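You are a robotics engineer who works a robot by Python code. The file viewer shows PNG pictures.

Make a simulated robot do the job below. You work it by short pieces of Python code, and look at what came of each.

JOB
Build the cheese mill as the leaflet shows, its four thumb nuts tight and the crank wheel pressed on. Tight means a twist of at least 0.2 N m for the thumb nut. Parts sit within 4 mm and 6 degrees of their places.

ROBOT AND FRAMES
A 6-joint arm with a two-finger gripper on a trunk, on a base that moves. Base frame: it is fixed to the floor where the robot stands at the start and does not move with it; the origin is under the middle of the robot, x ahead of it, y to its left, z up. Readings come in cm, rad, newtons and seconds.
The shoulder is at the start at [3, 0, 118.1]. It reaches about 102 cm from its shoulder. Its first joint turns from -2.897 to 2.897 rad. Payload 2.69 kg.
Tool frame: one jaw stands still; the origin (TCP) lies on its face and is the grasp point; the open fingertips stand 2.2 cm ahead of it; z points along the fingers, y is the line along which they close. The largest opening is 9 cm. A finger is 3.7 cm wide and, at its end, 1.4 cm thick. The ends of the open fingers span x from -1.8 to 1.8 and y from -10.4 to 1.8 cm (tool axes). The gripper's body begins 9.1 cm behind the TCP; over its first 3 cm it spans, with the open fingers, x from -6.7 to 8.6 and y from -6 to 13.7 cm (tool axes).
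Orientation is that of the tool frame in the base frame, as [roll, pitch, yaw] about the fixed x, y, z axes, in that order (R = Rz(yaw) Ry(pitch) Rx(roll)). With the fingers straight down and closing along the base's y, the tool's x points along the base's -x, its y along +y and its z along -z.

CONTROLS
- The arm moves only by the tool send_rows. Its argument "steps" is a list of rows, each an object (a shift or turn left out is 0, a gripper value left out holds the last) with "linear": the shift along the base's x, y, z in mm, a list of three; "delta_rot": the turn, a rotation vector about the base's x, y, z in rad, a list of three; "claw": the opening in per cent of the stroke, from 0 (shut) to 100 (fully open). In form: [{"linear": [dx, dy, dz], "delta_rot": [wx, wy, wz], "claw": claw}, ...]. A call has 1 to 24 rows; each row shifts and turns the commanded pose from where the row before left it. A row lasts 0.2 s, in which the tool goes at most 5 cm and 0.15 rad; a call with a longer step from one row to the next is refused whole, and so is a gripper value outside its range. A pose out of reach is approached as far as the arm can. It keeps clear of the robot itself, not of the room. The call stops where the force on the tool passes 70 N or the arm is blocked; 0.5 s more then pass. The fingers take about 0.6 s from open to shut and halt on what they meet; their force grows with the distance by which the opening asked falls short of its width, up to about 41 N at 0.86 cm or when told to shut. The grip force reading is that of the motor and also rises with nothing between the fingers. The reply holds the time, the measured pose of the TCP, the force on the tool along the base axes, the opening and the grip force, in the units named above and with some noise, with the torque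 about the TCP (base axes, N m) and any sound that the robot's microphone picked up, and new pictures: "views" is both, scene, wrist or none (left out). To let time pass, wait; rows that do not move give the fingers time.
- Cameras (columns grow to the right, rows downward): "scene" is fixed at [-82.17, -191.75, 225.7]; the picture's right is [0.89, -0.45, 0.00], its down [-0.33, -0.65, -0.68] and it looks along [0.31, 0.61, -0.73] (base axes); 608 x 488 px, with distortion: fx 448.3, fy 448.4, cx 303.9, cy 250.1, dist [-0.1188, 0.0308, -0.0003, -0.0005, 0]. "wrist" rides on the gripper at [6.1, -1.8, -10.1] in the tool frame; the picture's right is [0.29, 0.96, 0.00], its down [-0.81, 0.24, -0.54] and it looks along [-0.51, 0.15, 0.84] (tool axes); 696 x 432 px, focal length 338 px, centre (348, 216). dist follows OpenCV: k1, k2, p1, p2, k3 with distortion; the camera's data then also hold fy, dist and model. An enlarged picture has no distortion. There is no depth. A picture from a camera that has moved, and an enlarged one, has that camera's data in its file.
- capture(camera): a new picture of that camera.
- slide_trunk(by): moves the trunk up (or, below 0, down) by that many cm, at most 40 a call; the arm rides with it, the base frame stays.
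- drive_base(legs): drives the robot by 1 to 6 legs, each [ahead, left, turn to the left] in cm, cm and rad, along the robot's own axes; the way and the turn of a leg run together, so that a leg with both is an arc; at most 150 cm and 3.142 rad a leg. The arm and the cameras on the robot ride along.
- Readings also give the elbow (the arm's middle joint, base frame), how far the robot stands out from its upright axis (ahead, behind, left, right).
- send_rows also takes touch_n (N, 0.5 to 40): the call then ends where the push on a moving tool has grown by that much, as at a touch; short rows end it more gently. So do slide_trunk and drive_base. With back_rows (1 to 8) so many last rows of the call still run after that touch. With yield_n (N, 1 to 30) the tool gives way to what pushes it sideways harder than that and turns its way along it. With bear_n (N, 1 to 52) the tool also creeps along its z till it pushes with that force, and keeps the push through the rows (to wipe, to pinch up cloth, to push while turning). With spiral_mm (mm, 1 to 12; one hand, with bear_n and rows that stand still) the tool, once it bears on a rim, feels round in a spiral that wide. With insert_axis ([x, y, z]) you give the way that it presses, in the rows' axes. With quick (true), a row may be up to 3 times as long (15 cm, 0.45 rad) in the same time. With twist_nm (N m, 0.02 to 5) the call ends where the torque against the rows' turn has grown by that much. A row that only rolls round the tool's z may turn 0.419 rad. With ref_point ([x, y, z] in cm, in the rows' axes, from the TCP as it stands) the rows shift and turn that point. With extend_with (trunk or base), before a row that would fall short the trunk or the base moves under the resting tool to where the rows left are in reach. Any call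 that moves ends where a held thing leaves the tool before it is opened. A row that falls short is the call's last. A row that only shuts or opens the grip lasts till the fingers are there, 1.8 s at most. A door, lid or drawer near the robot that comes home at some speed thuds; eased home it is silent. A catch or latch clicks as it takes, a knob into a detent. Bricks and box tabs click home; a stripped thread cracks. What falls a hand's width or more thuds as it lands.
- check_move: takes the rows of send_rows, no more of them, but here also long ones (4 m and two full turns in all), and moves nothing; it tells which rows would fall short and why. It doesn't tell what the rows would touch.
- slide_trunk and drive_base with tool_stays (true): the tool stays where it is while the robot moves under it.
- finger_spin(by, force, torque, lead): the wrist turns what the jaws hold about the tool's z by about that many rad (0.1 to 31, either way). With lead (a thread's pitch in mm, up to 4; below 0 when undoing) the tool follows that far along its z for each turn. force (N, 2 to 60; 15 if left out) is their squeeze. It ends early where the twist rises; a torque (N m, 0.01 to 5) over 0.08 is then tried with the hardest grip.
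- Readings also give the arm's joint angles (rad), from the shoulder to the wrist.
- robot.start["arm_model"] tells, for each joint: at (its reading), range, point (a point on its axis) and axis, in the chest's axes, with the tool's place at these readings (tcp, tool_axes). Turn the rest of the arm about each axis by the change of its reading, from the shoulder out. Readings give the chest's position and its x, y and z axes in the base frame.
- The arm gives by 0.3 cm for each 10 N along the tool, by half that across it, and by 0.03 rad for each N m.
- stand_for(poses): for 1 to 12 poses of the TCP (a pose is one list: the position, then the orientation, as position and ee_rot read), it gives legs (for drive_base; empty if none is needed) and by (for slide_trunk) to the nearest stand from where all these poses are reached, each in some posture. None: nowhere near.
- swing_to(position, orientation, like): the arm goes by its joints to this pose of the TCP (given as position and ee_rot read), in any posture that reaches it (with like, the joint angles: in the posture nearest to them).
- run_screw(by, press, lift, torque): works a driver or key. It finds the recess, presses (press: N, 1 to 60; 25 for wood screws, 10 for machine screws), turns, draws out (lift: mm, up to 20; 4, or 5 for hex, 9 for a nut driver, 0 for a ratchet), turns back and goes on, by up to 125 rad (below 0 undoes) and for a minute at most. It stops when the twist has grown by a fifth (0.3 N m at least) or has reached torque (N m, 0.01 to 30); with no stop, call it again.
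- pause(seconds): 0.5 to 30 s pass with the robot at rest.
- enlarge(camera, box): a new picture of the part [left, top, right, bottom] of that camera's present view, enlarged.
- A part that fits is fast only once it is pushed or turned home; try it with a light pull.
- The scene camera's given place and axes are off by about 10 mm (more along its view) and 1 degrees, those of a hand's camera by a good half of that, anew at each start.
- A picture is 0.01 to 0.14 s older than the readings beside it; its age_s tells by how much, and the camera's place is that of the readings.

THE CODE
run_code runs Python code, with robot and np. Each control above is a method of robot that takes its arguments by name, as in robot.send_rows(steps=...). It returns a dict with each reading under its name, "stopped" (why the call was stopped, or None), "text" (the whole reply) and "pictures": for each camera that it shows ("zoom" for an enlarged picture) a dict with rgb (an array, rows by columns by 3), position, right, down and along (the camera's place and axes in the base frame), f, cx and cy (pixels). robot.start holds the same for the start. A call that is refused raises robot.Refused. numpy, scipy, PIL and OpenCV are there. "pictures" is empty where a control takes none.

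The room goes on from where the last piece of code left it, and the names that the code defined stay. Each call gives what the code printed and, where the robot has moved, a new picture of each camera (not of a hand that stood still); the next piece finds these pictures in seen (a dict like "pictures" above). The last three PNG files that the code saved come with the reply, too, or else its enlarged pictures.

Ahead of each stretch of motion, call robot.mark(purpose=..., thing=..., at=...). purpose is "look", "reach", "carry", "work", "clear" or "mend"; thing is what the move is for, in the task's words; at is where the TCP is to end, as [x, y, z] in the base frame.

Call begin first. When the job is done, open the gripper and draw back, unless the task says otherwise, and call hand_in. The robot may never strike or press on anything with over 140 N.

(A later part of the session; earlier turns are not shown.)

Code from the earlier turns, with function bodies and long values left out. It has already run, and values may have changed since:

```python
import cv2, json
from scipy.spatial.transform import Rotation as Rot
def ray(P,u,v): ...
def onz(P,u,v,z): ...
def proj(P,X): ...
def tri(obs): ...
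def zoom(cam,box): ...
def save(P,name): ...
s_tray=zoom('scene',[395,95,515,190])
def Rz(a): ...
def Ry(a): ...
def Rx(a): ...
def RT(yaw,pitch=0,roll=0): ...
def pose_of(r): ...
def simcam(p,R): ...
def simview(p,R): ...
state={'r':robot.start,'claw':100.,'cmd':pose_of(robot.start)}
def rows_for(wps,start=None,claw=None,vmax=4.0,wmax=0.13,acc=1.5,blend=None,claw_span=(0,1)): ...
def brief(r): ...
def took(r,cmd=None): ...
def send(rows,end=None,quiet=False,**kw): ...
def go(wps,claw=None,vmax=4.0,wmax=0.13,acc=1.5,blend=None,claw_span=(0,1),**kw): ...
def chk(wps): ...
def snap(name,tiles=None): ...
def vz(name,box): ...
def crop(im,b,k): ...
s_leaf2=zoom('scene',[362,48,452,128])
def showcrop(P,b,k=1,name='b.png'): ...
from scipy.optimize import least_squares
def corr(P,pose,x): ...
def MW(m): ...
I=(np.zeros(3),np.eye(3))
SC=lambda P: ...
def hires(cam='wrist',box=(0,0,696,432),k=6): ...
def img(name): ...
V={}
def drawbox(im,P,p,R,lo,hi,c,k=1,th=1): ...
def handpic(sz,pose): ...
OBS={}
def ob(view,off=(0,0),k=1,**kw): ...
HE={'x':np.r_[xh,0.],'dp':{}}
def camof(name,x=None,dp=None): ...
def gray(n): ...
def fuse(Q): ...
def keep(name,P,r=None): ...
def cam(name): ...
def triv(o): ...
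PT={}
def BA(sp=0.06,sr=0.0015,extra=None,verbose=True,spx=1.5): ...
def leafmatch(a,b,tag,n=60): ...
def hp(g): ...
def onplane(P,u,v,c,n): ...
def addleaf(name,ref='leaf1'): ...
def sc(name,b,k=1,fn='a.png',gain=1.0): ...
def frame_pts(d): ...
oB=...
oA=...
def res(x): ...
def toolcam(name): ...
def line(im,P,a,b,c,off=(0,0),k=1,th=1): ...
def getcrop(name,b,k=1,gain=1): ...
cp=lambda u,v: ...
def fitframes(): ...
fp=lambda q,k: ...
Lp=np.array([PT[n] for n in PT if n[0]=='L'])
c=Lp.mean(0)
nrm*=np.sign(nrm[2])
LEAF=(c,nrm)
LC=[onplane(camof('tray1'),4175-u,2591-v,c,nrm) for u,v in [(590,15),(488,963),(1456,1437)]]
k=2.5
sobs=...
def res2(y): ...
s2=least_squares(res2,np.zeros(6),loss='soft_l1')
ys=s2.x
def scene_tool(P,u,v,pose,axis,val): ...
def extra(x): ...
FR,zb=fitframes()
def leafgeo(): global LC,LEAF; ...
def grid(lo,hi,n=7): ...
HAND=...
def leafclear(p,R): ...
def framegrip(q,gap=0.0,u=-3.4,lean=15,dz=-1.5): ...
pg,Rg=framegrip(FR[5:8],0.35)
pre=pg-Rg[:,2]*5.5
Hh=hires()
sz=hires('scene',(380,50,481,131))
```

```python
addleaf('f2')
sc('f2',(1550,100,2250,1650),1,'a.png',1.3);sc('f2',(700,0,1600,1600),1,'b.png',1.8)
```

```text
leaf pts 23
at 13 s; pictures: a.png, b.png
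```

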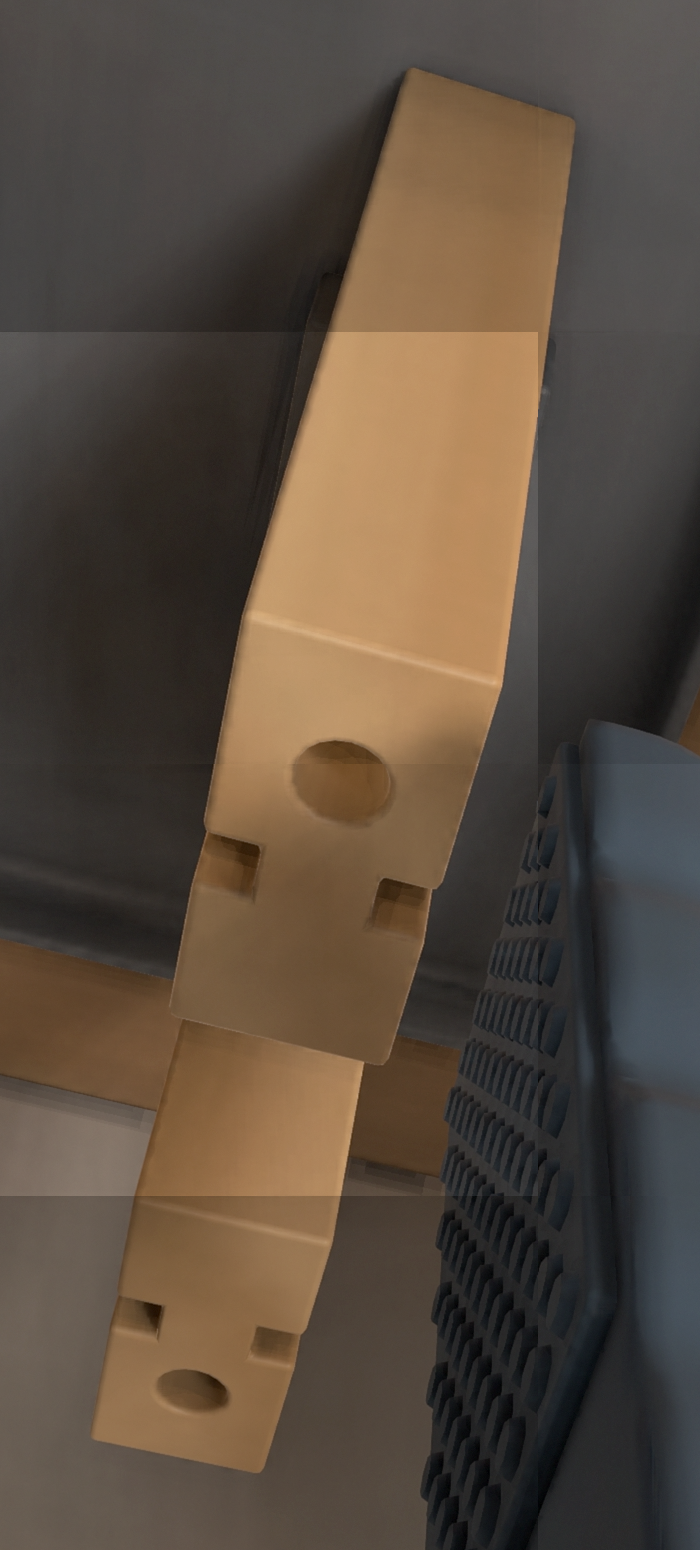

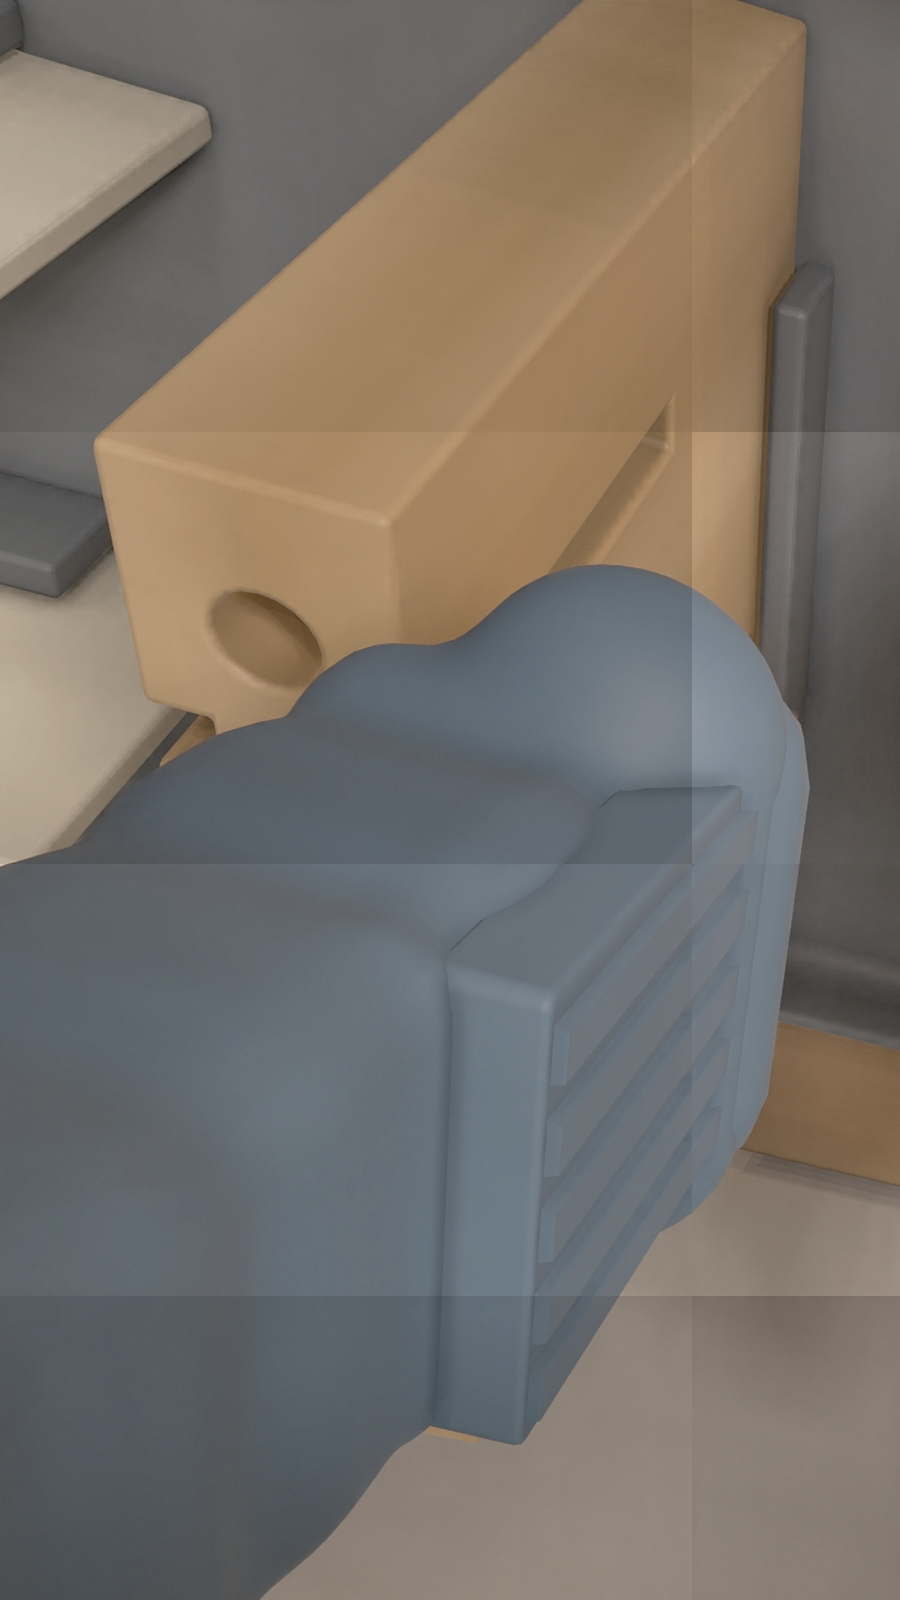

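```python
oA2=dict(fr=(246,612),fl=(502,684),nfr=(169,1016),nfl=(386,1066),nbr=(134,1203),nbl=(331,1243),br=(91,1440),bl=(263,1474),hf=(342,781),hb=(192,1391),dfr=(410,66),dfl=(576,119))
oB2=dict(fr=(94,439),fl=(389,522),hf=(265,639),dfl=(806,22))
OBS.pop('Abr0',None)
for k in oA:
    nm={'dfr':'Abr','dfl':'Abl'}.get(k,'A'+k+'_')
    ob('f1',(950,900),1.5,**{nm:oA[k]});ob('f2',(1550,100),1,**{nm:oA2[k]})
for k in oB2:
    ob('f1',(950,900),1.5,**{'B'+k:oB[k]});ob('f2',(700,0),1,**{'B'+k:oB2[k]})
del OBS['k1b']
BA(extra=extra);leafgeo()
def fitframes():
    def res(x):
        m=frame_pts(x[:5]);out=[]
        for vn,off,kk,o,q in (('f1',(950,900),1.5,oA,x[5:8]),('f1',(950,900),1.5,oB,x[8:11]),('f2',(1550,100),1,oA2,x[5:8]),('f2',(700,0),1,oB2,x[8:11])):
            Pf=camof(vn)
            for k,uv in o.items(): out+=list(proj(Pf,np.r_[q[:2],x[11]+x[4]]+Rz(q[2])@m[k])[0]-(np.array(uv)/kk+off))
        return out
    s=least_squares(res,[10.6,2,2.6,4.1,11,99,-15,9,100,-22,9,86]);print(np.abs(s.fun).mean());return s.x[:11],s.x[11]
FR,zb=fitframes();print(FR,zb)
T=toolcam('f2')
for n,uv,xv in [('tip top',(600,564),1.1),('tip right',(809,790),1.1),('tip right far',(768,1100),-1.1),('pad low',(742,790),1.7),('pad up',(553,1000),1.7),('pad up far',(522,1443),-1.7),('outer',(470,632),1.1)]:
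    o,d=ray(T,700+uv[0],uv[1]);print(n,o+d*(xv-o[0])/d[0])
pg,Rg=framegrip(FR[5:8],0.0);Pc=camof('f2');p2=V['f2']['pose'][0]+HE['dp']['f2'][:3];print(pg,p2,state['cmd'][0],Rg.T@(pg-p2))
save(np.zeros((8,8,3),np.uint8),'a.png')
```

```text
HE rot deg [-0.608 -0.225  0.825] +- [0.102 0.101 0.083] t [ 0.26   0.313 -1.301] +- [0.097 0.115 0.209] f 0.00010740437960541174
leaf1 67 med 0.06 [-0.024  0.031 -0.022] [-0.507  0.038  0.87 ] []
tray2 59 med 0.07 [-0.047 -0.017 -0.046] [-0.46   0.468  1.117] []
tray1 39 med 0.13 [ 0.026  0.012 -0.027] [-0.526 -0.093 -0.72 ] []
f1 55 med 0.16 [-0.025 -0.     0.065] [ 0.391 -0.243  0.092] []
f2 39 med 0.10 [ 0.02  -0.004 -0.01 ] [-0.026  0.452  0.021] []
wc 6 med 1.26 [ 0.051 -0.022  0.04 ] [ 0.494 -1.024 -1.665] [('cFR', np.float64(3.9))]
wa 12 med 0.52 [ 0.051 -0.022  0.04 ] [ 0.494 -1.024 -1.665] [('pA2', np.float64(3.8))]
extra [ 0.419 -1.02   0.349]
0.9200288163742953
[ 10.907   1.945   2.558   4.202  11.36   99.527 -15.052   9.431 100.655 -21.924   9.313] 86.54722841436883
tip top [ 1.1   -6.173  4.989]
tip right [ 1.1   -3.784  1.602]
tip right far [-1.1   -3.733  1.329]
pad low [ 1.7   -3.838 -0.137]
pad up [ 1.7   -3.933 -3.031]
pad up far [-1.7   -4.226 -2.059]
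outer [ 1.1   -6.367  2.807]
[ 96.014 -14.649  96.407] [ 94.491 -14.69  101.66 ] [ 94.591 -14.562 101.704] [-0.098 -0.209  5.465]
at 13 s; pictures: a.png
```

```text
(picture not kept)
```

```python
def vpose(n):
    dp=HE['dp'].get(n,np.zeros(6));p,R=V[n]['pose'];return p+dp[:3],Rot.from_rotvec(dp[3:]).as_matrix()@R
def setoff(n):
    p,R=vpose(n);c,C=V[n]['cmd'];state['off']=(c-p,C@R.T);print('cmd-actual',c-p,Rot.from_matrix(C@R.T).as_rotvec())
def A(p,R): return np.array(p)+state['off'][0],state['off'][1]@R
def grip(c=0,n=1,**kw): return send([{'claw':float(c)}]*n,state['cmd'],**kw)
setoff('f2')
pg1,_=framegrip(FR[5:8],0.3);pg0,_=framegrip(FR[5:8],0.04)
r=go([A(pg1-Rg[:,2]*1.0,Rg),A(pg0,Rg)],claw=33,vmax=2,acc=0.8,blend=0.8,claw_span=(0,0.4))
r=grip(0)
print(r['text'])
Hh=hires(box=(116,0,464,432));keep('f3',Hh)
save(cv2.resize(Hh['rgb'],None,fx=0.5,fy=0.5,interpolation=cv2.INTER_AREA),'a.png')
```

```text
cmd-actual [0.1   0.128 0.044] [-0.001 -0.001  0.004]
t 14.3 pos [96.1, -14.56, 96.41] rot [3.141, 0.26, -2.971] F [0.5, -0.8, -0.1] T [0.03, 0.01, 0.0] w 3.01 ff 0.0 STOP: None
t 15.0 pos [95.81, -14.59, 96.47] rot [-3.141, 0.258, -2.971] F [0.2, -0.3, 0.2] T [-0.06, -0.02, -0.09] w 1.96 ff 41.4 STOP: None
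time: 15.0
position: [95.81, -14.59, 96.47]
ee_rot: [-3.141, 0.258, -2.971]
force: [0.2, -0.3, 0.2]
mean force: [-0.06, -0.57, 0.22]
ft_torque: [-0.06, -0.02, -0.09]
grip_width: 1.96
finger_force: 41.4
joint angles: [-0.424, 0.899, 0.0, 1.356, -0.113, 0.634, 0.34]
elbow: [61.02, -28.87, 140.48]
joints allow a turn about the tool's z of: [2.618, -3.316]
trunk travel left (down, up): [-25.0, 29.0]
robot x, y, heading: [26.58, -42.99, 0.003]
stands out: [72.4, 27.0, 42.9, 27.0]
chest position: [27.24, -42.74, 118.12]
chest axes: [[1.0, 0.0033, -0.0038], [-0.0034, 1.0, -0.0015], [0.0038, 0.0015, 1.0]]
at 15 s; pictures: scene, wrist, a.png
```

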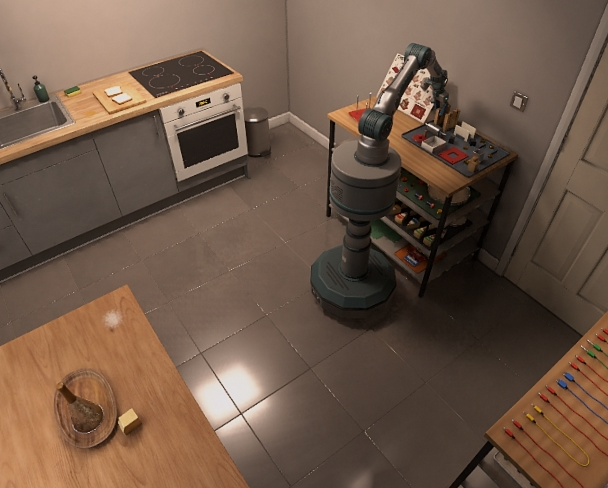

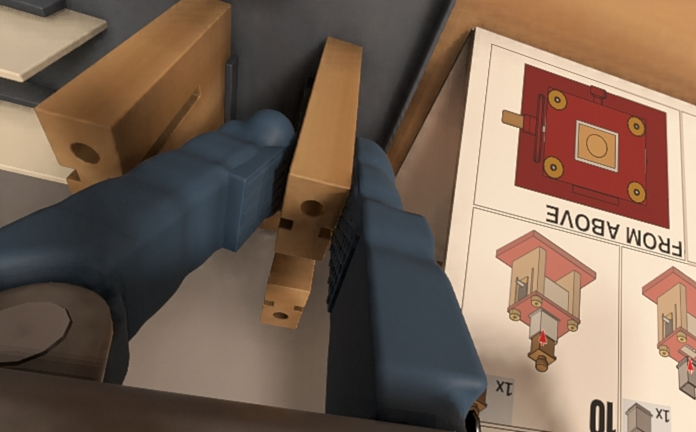

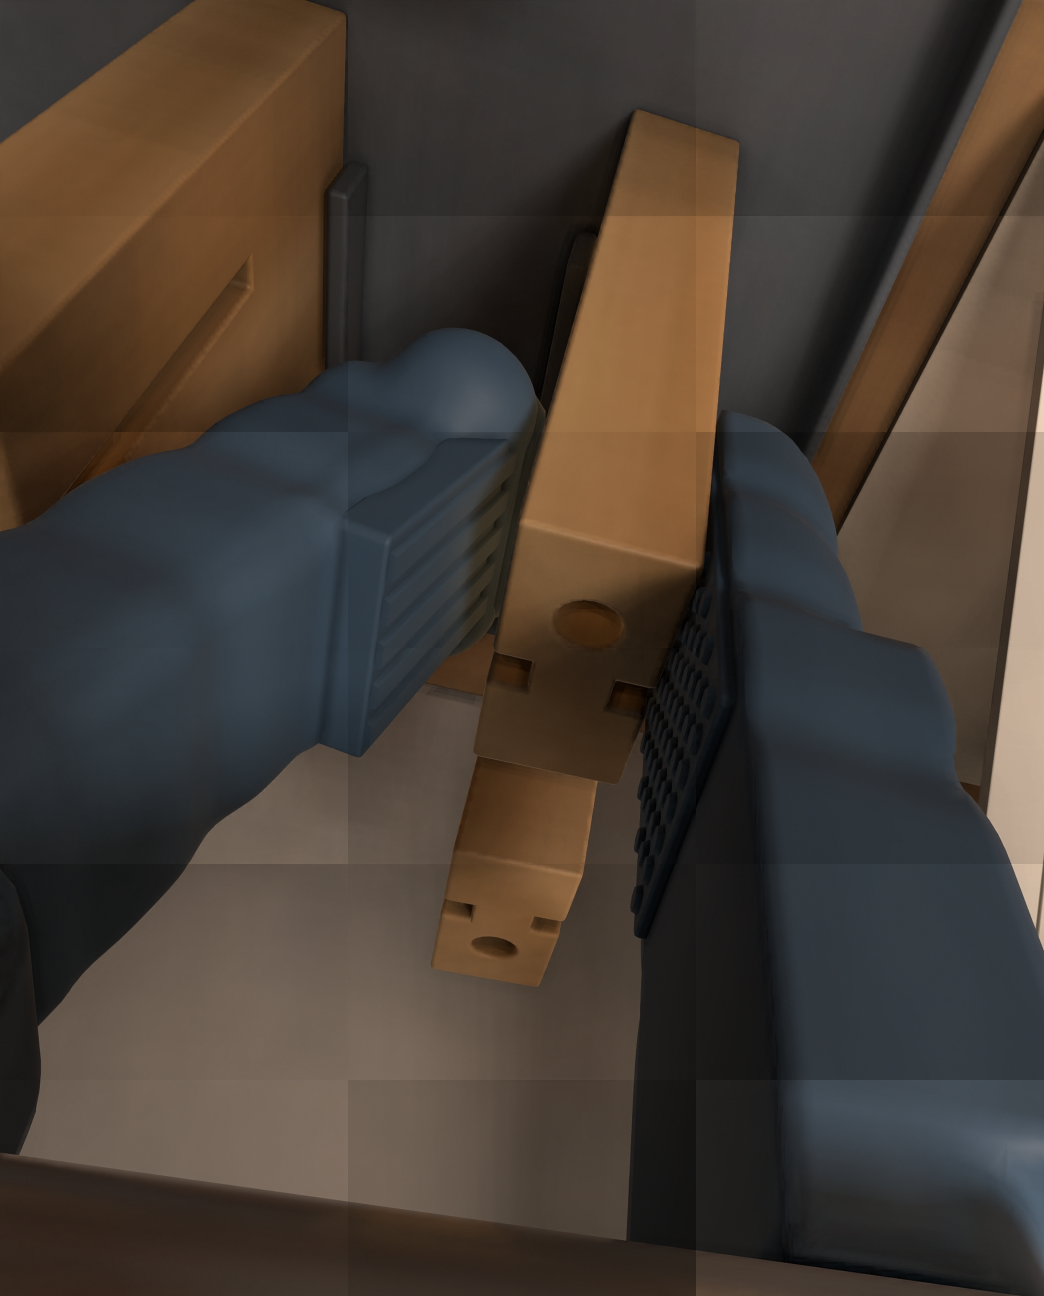

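```python
def hecam(p,R,f=2025.,cx=2088.,cy=1296.): return camof(dict(pose=(np.array(p,float),R),f=f,cx=cx,cy=cy),dp=np.zeros(6))
cM=(PT['tFL']+PT['tBR'])/2;d1=PT['tFL']-PT['tFR'];d2=PT['tBR']-PT['tFR'];yawM=np.degrees(np.arctan2(-d1[0]*11+d2[1]*8.4,d1[1]*11+d2[0]*8.4))
print(cM,yawM,np.linalg.norm(d1),np.linalg.norm(d2),PT['cBR'],PT['cFL'])
MILL=dict(c=np.r_[cM[:2],87.6],yaw=yawM,a=4.2,b=5.52,h=cM[2]-87.6)
def M(x,y,z): return MILL['c']+Rz(MILL['yaw'])@np.array([x,y,z],float)
def drawmill(im,P,off=(0,0),k=1):
    for sx in (-1,1):
        for sy in (-1,1): line(im,P,M(sx*MILL['a'],sy*MILL['b'],0),M(sx*MILL['a'],sy*MILL['b'],MILL['h']),(0,255,0),off,k,1)
    cs=[M(-7.45,-10,0),M(-7.45,10,0),M(7.45,10,0),M(7.45,-10,0)]
    for i in range(4): line(im,P,cs[i],cs[(i+1)%4],(255,255,0),off,k)
bg=seen['wrist']['rgb']//2;ims=[]
for p in ([70,3,115],[64,2,115],[60,0,115],M(-3.4,6.5,27)):
    im=bg.copy();drawmill(im,hecam(p,RT(-4,15)),k=1/6);ims.append(im)
save(np.vstack([np.hstack(ims[:2]),np.hstack(ims[2:])]),'a.png')
```

```text
[ 62.749   9.673 100.505] -4.338067803010699 11.040249776442849 8.397640286130546 [69.225 -0.83  87.664] [55.981 20.028 87.665]
at 15 s; pictures: a.png
```

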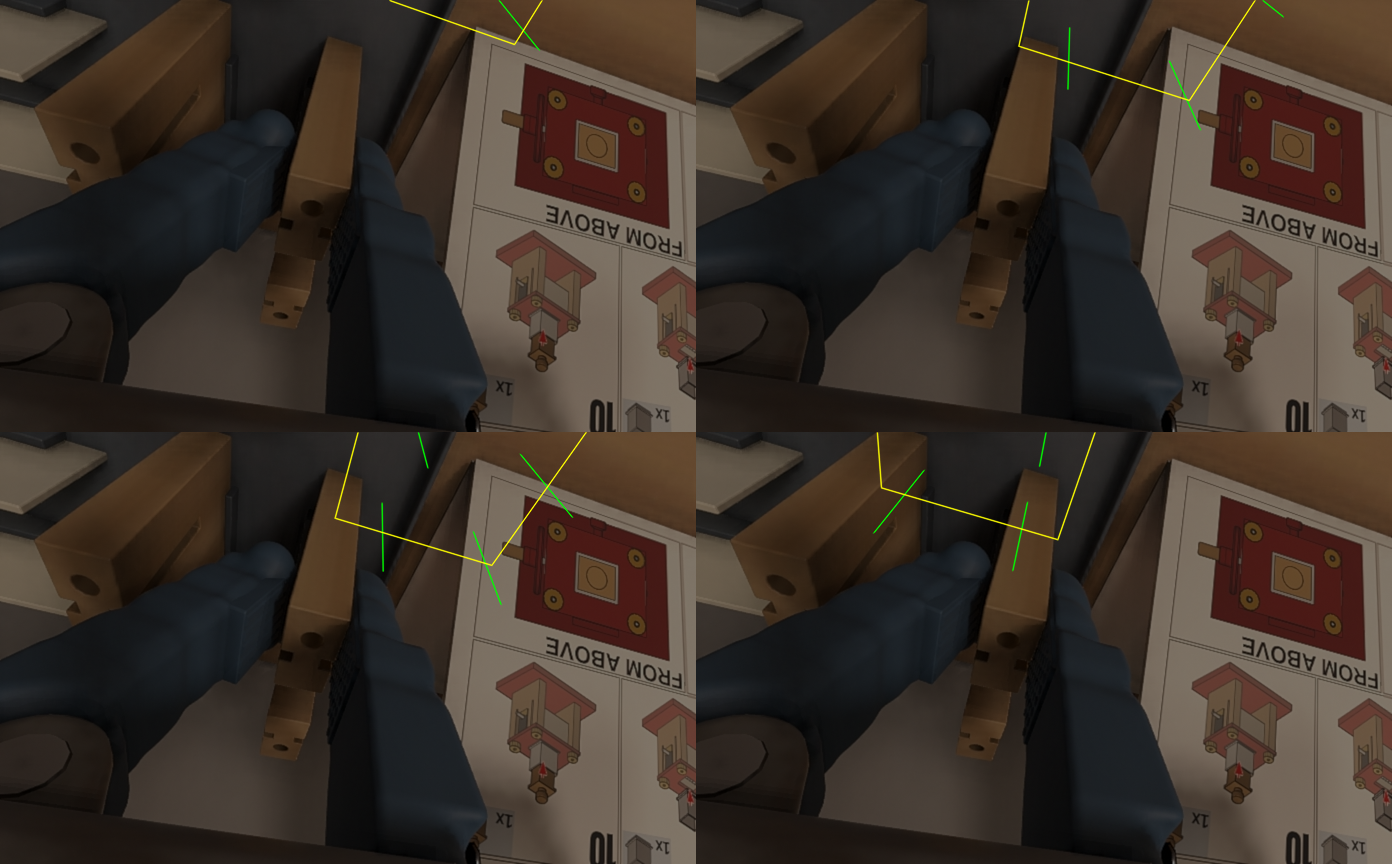

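```python
robot.mark(purpose='carry',thing='side frame',at=list(M(-3.4,6.5,9.9)))
c=state['cmd'][0];Rm=RT(MILL['yaw'],15)
wps=[(c+[0,0,6],state['cmd'][1]),([88,-14,112],RT(7,15)),([72,-7,115],RT(0,15)),([59.5,0.5,115],Rm)]
r=go(wps,acc=1.0,blend=4)
Hh=hires();keep('m1',Hh);print(V['m1']['pose'][0])
save(cv2.resize(Hh['rgb'],None,fx=0.4,fy=0.4,interpolation=cv2.INTER_AREA),'a.png')
```

```text
t 18.8 pos [59.4, 0.34, 115.04] rot [-3.138, 0.259, 3.074] F [-0.9, 0.1, -0.9] T [-0.01, 0.07, -0.02] w 1.96 ff 41.4 STOP: None
[ 59.348   0.309 114.953]
at 19 s; pictures: scene, wrist, a.png
```

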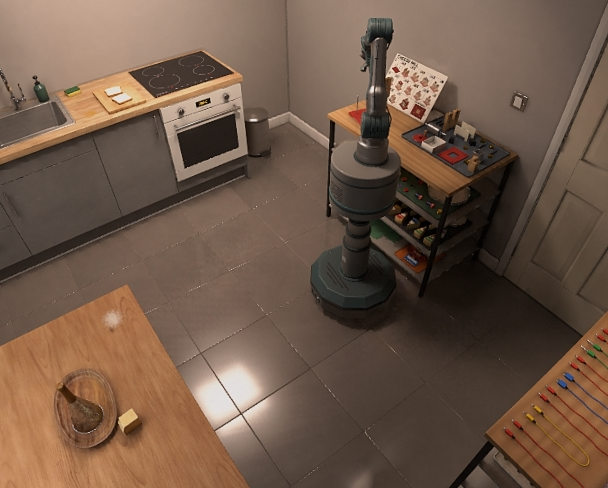

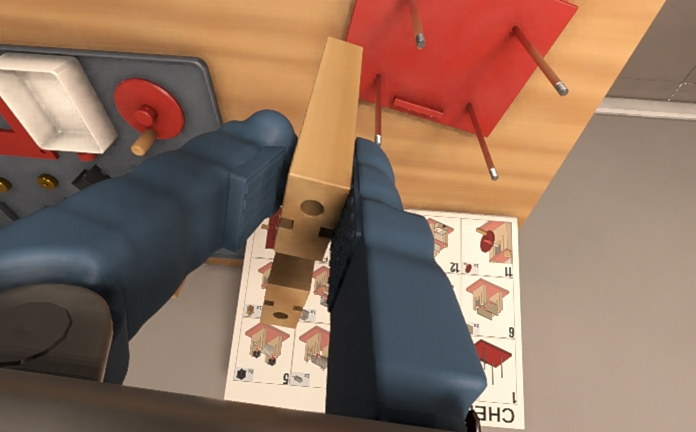

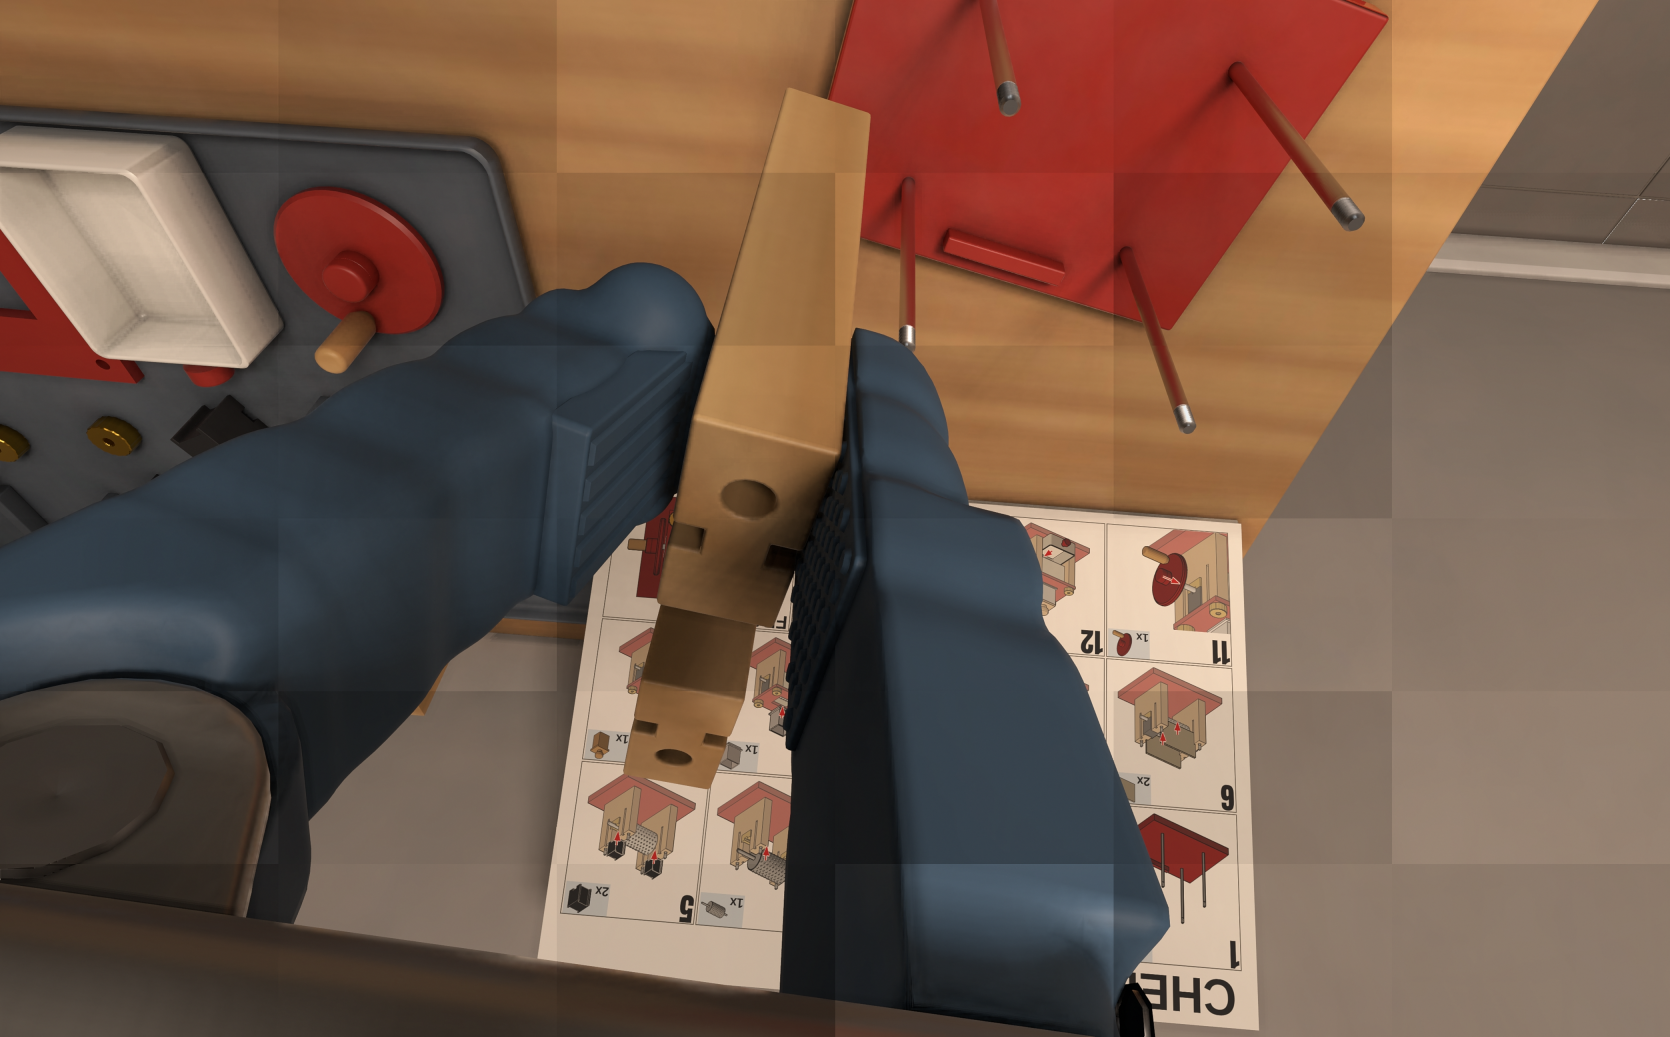

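```python
addleaf('m1')
sc('m1',(2100,0,3550,1150),1,'a.png',1.1);sc('m1',(1500,150,2300,2050),1,'b.png',1.5)
def tiles(items,fn='c.png',r=50,k=4,gain=1.2,ncol=4):
    """crops round given pixels, with a cross at the given pixel"""
    out=[]
    for name,uv in items:
        x,y=int(round(uv[0]))-r,int(round(uv[1]))-r;I_=img(name);pad=np.zeros((2*r,2*r,3),np.uint8)
        x0,y0=max(x,0),max(y,0);sub=I_[y0:y+2*r,x0:x+2*r];pad[y0-y:y0-y+sub.shape[0],x0-x:x0-x+sub.shape[1]]=sub
        t=cv2.resize(pad,None,fx=k,fy=k,interpolation=cv2.INTER_CUBIC);t=(255*(t/255.)**(1/gain)).astype(np.uint8)
        cx,cy=int(round((uv[0]-x+.5)*k-.5)),int(round((uv[1]-y+.5)*k-.5))
        for a,b in ((4,14),(-4,-14)):
            cv2.line(t,(cx+a,cy),(cx+b,cy),(0,255,0),1);cv2.line(t,(cx,cy+a),(cx,cy+b),(0,255,0),1)
        cv2.putText(t,'%s %.1f,%.1f'%(name,*uv),(4,14),0,0.5,(0,255,255),1);out.append(t)
    while len(out)%ncol: out.append(np.zeros_like(out[0]))
    save(np.vstack([np.hstack(out[i:i+ncol]) for i in range(0,len(out),ncol)]),fn)
tiles([('m1',(2524,262)),('m1',(3385,548)),('m1',(2270,864)),('m1',(2972,1068))]+[('leaf1',OBS[k]['leaf1']) for k in ('tFR','tFL','tBR')])
```

```text
leaf pts 13
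at 19 s; pictures: a.png, b.png, c.png
```

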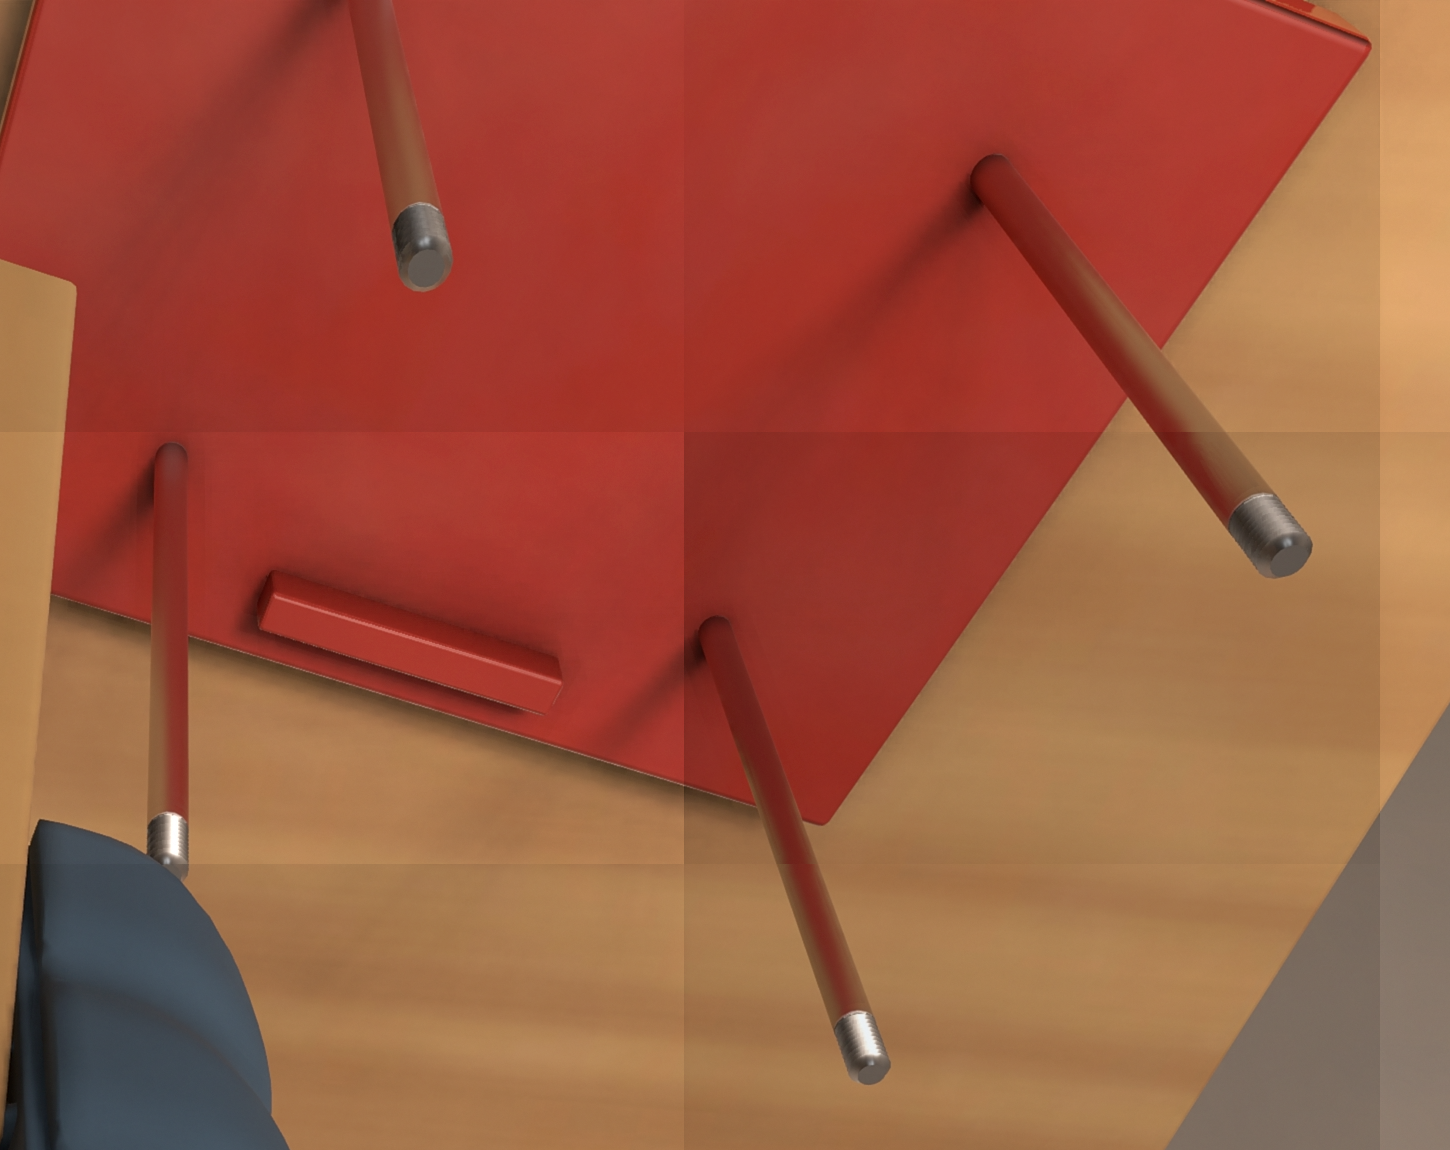

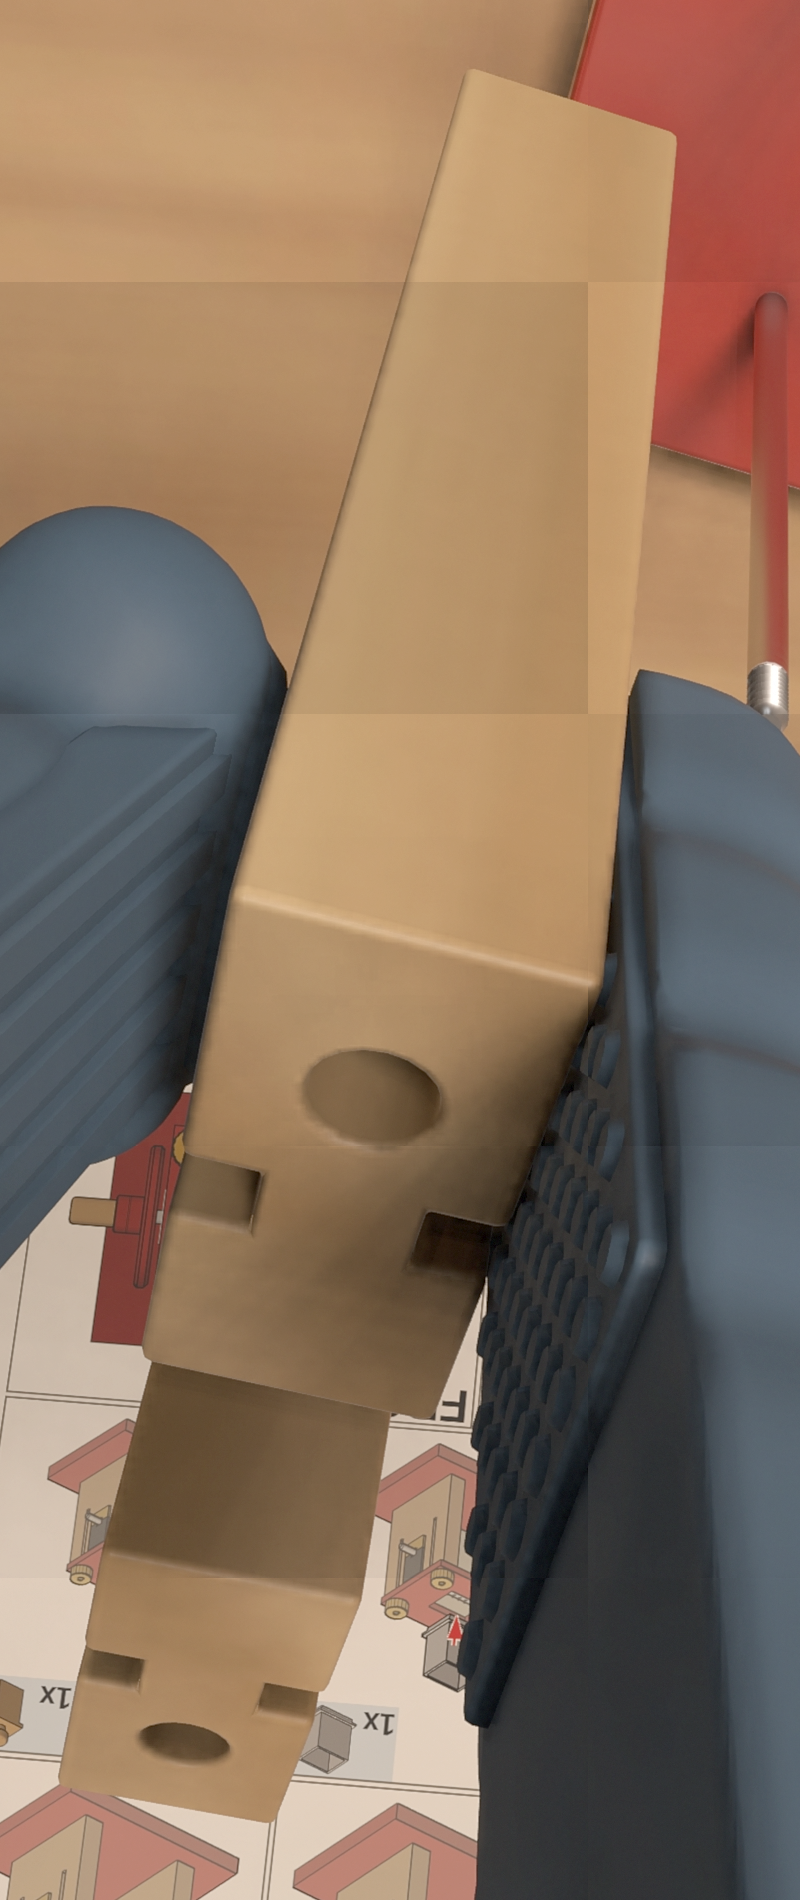

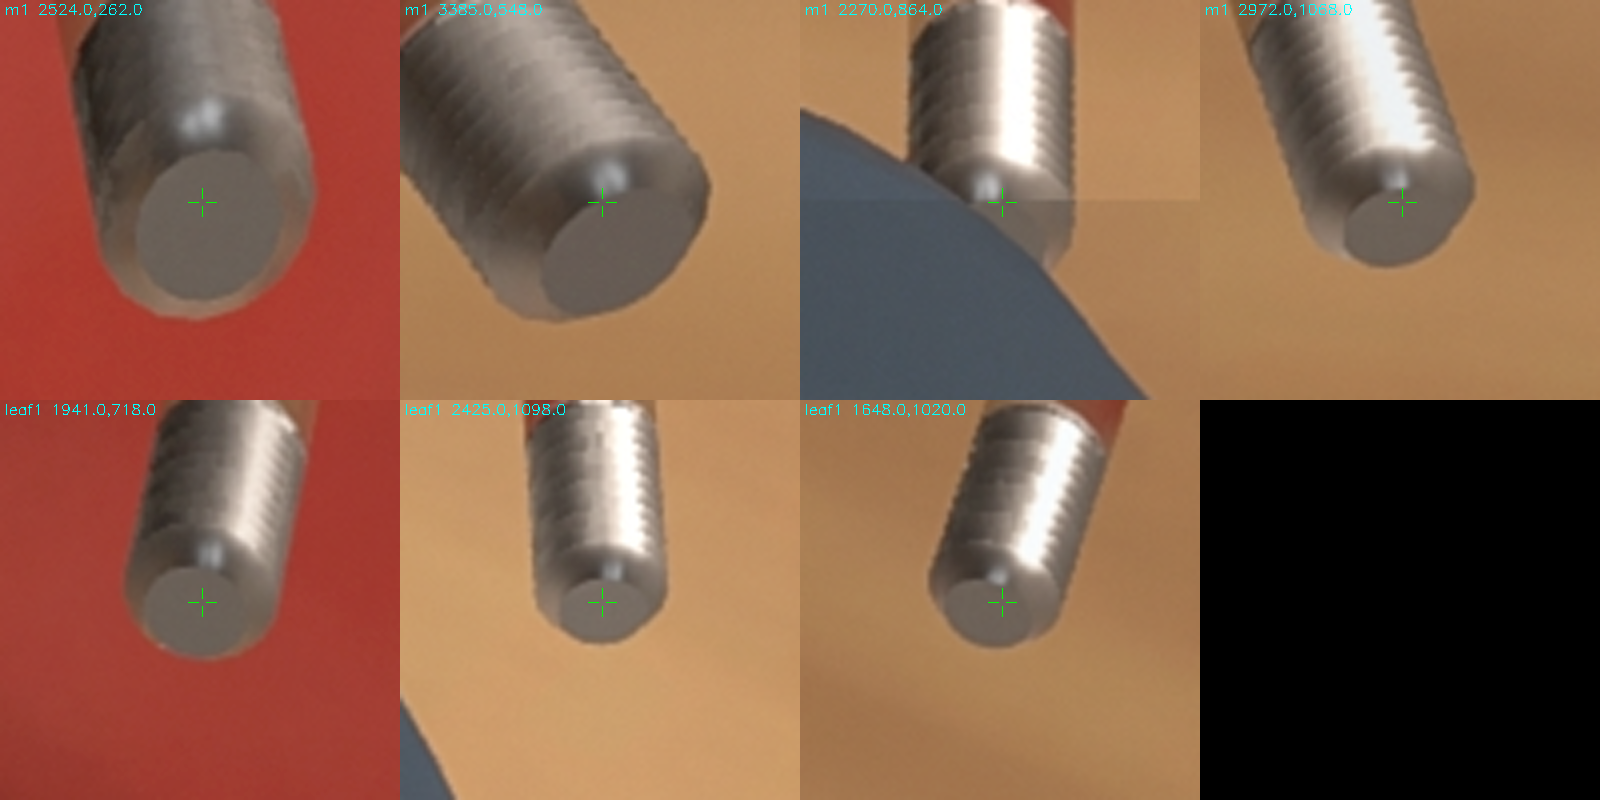

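```python
ob('m1',tFR=(2525.5,268),tFL=(3389,560.5),tBR=(2268.3,870.5),tBL=(2971.3,1074.3))
ob('leaf1',tFR=(1939,720.7),tFL=(2425,1100.2),tBR=(1644.8,1022.7))
ob('m1',(2100,0),fFL=(991,175),fBR=(171,458),fBL=(715,632),cFL=(1373,47),cBL=(824,827),sR2=(257,627),sL2=(544,714),sL1=(564,681))
ob('leaf1',(1450,0),fFR=(565,353),fFL=(949,700),fBR=(319,639));ob('f1',(3076,0),fBR=(469,62),fBL=(920,447))
ob('wc',tBL=(479.5,284));ob('m1',k=0.4,n1=(108,440),han=(331,358))
del OBS['cFR']['wc']
BA(extra=extra)
for n in PT:
    if n[0] in 'tfcs': print(n,PT[n])
def fitmill(views=None):
    def res(x):
        out=[]
        for n in ('tFR','tFL','tBR','tBL','fFR','fFL','fBR','fBL'):
            X=x[:3]+Rz(x[3])@[x[4]*(1 if n[1]=='B' else -1),x[5]*(1 if n[2]=='L' else -1),x[6]*(n[0]=='t')]
            for v,uv in OBS[n].items():
                if v!='wc': out+=list((proj(camof(v),X)[0]-uv)*(1 if n[0]=='t' else 0.5))
        return out
    s=least_squares(res,[62.7,9.6,87.6,-4,4.2,5.5,12.9]);print('mill',s.x,np.abs(s.fun).mean());x=s.x
    MILL.update(c=x[:3],yaw=x[3],a=x[4],b=x[5],h=x[6])
fitmill()
def fit6(P,model,obs,p0,R0_,prior=None):
    def res(x):
        R=Rot.from_rotvec(x[3:]).as_matrix()@R0_
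        o=np.concatenate([proj(P,p0+x[:3]+R@np.array(model[k]))[0]-uv for k,uv in obs.items()])
        return o if prior is None else np.r_[o,prior(p0+x[:3],R)]
    s=least_squares(res,np.zeros(6),loss='soft_l1',f_scale=2);print('fit',np.abs(s.fun).mean(),np.abs(s.fun).max());return p0+s.x[:3],Rot.from_rotvec(s.x[3:]).as_matrix()@R0_
def O(off,k=1,**kw): return {n:np.array(off)+np.array(v)/k for n,v in kw.items()}
oh=O((1500,150),fr=(233,892),fl=(599,987),nfr=(142,1358),nfl=(431,1420),nbr=(106,1553),nbl=(360,1599),br=(59,1782),bl=(273,1823),hf=(371,1098),hb=(184,1743),dfr=(469,68),dfl=(678,134))
pF=np.r_[FR[5:7],zb+FR[4]];ph0=Rg.T@(pF-pg0);Rh0=Rg.T@Rz(FR[7])
ph,Rh=fit6(toolcam('m1'),frame_pts(FR[:5]),oh,ph0,Rh0);print(ph0,ph,np.degrees(Rot.from_matrix(Rh@Rh0.T).as_rotvec()))
setoff('m1')
def toolfor(p,R,ph,Rh):
    Rt=R@Rh.T;return p-Rt@ph,Rt
print(toolfor(M(0,MILL['b'],FR[4]),Rz(MILL['yaw']),ph,Rh))
save(np.zeros((8,8,3),np.uint8),'a.png')
```

```text
HE rot deg [-0.632 -0.254  0.805] +- [0.094 0.094 0.076] t [ 0.249  0.374 -1.195] +- [0.084 0.102 0.178] f -8.137696313081372e-05
leaf1 68 med 0.06 [-0.044  0.013 -0.053] [-0.397 -0.505  1.198] []
tray2 59 med 0.08 [-0.042 -0.017 -0.051] [-0.638  0.402  1.023] []
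tray1 39 med 0.20 [ 0.018  0.001 -0.033] [-0.589 -0.185 -0.947] []
f1 59 med 0.15 [-0.025  0.02   0.07 ] [ 0.329 -0.552  0.024] []
m1 27 med 0.23 [ 0.063 -0.016 -0.005] [0.034 0.725 0.484] [('han', np.float64(5.1))]
f2 39 med 0.15 [ 0.009  0.019 -0.004] [ 0.093  0.403 -0.06 ] []
wc 6 med 0.65 [ 0.021 -0.02   0.075] [ 0.738 -0.786 -2.07 ] []
wa 12 med 0.83 [ 0.021 -0.02   0.075] [ 0.738 -0.786 -2.07 ] []
extra [ 0.939 -1.059  0.559]
cFR [54.812  0.394 86.567]
cFL [56.031 20.158 87.536]
cBR [69.242 -0.737 87.569]
tFR [ 58.113   4.517 100.478]
tFL [ 58.933  15.54  100.525]
tBR [ 66.422   3.865 100.565]
shS [ 87.388 -15.512  89.866]
sR2 [68.702  6.209 88.766]
sL2 [69.175 12.104 88.693]
sL1 [68.435 12.166 88.702]
cBL [70.755 18.933 87.751]
tBL [ 67.362  14.915 100.526]
fFL [58.928 15.522 87.628]
fBR [66.396  3.866 87.825]
fBL [67.232 14.803 87.866]
mill [62.641  9.656 87.827 -4.387  4.185  5.504 12.811] 0.6332348213645957
fit 0.8560500819030162 2.963566172609262
[-3.672 -1.013 -0.569] [-3.755 -0.849 -0.483] [-0.303 -0.064  0.124]
cmd-actual [0.089 0.207 0.052] [ 0.004 -0.004 -0.007]
(array([59.632, 16.247, 97.747]), array([[-0.964,  0.076,  0.257],
       [ 0.072,  0.997, -0.025],
       [-0.258, -0.006, -0.966]]))
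at 19 s; pictures: a.png
```

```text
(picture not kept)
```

```python
pt,Rt=toolfor(M(0,MILL['b'],FR[4]+MILL['h']+3.8),Rz(MILL['yaw']),ph,Rh)
r=go([A(pt,Rt)],acc=1.0)
Hh=hires();keep('m2',Hh);print(V['m2']['pose'][0]-pt)
save(cv2.resize(Hh['rgb'],None,fx=0.4,fy=0.4,interpolation=cv2.INTER_AREA),'a.png')
addleaf('m2');P=camof('m2')
tiles([('m2',proj(P,PT[k])[0]) for k in ('tFL','tBR','fBR','cBR','cBL','sR2')]+[('m2',oh['dfr']),('m2',oh['dfl'])])
```

```text
t 20.7 pos [59.58, 16.32, 114.35] rot [3.141, 0.264, 3.064] F [0.6, -0.4, -2.2] T [-0.02, 0.04, -0.01] w 1.96 ff 41.0 STOP: None
[-0.018  0.118 -0.077]
leaf pts 21
at 21 s; pictures: scene, wrist, a.png, c.png
```

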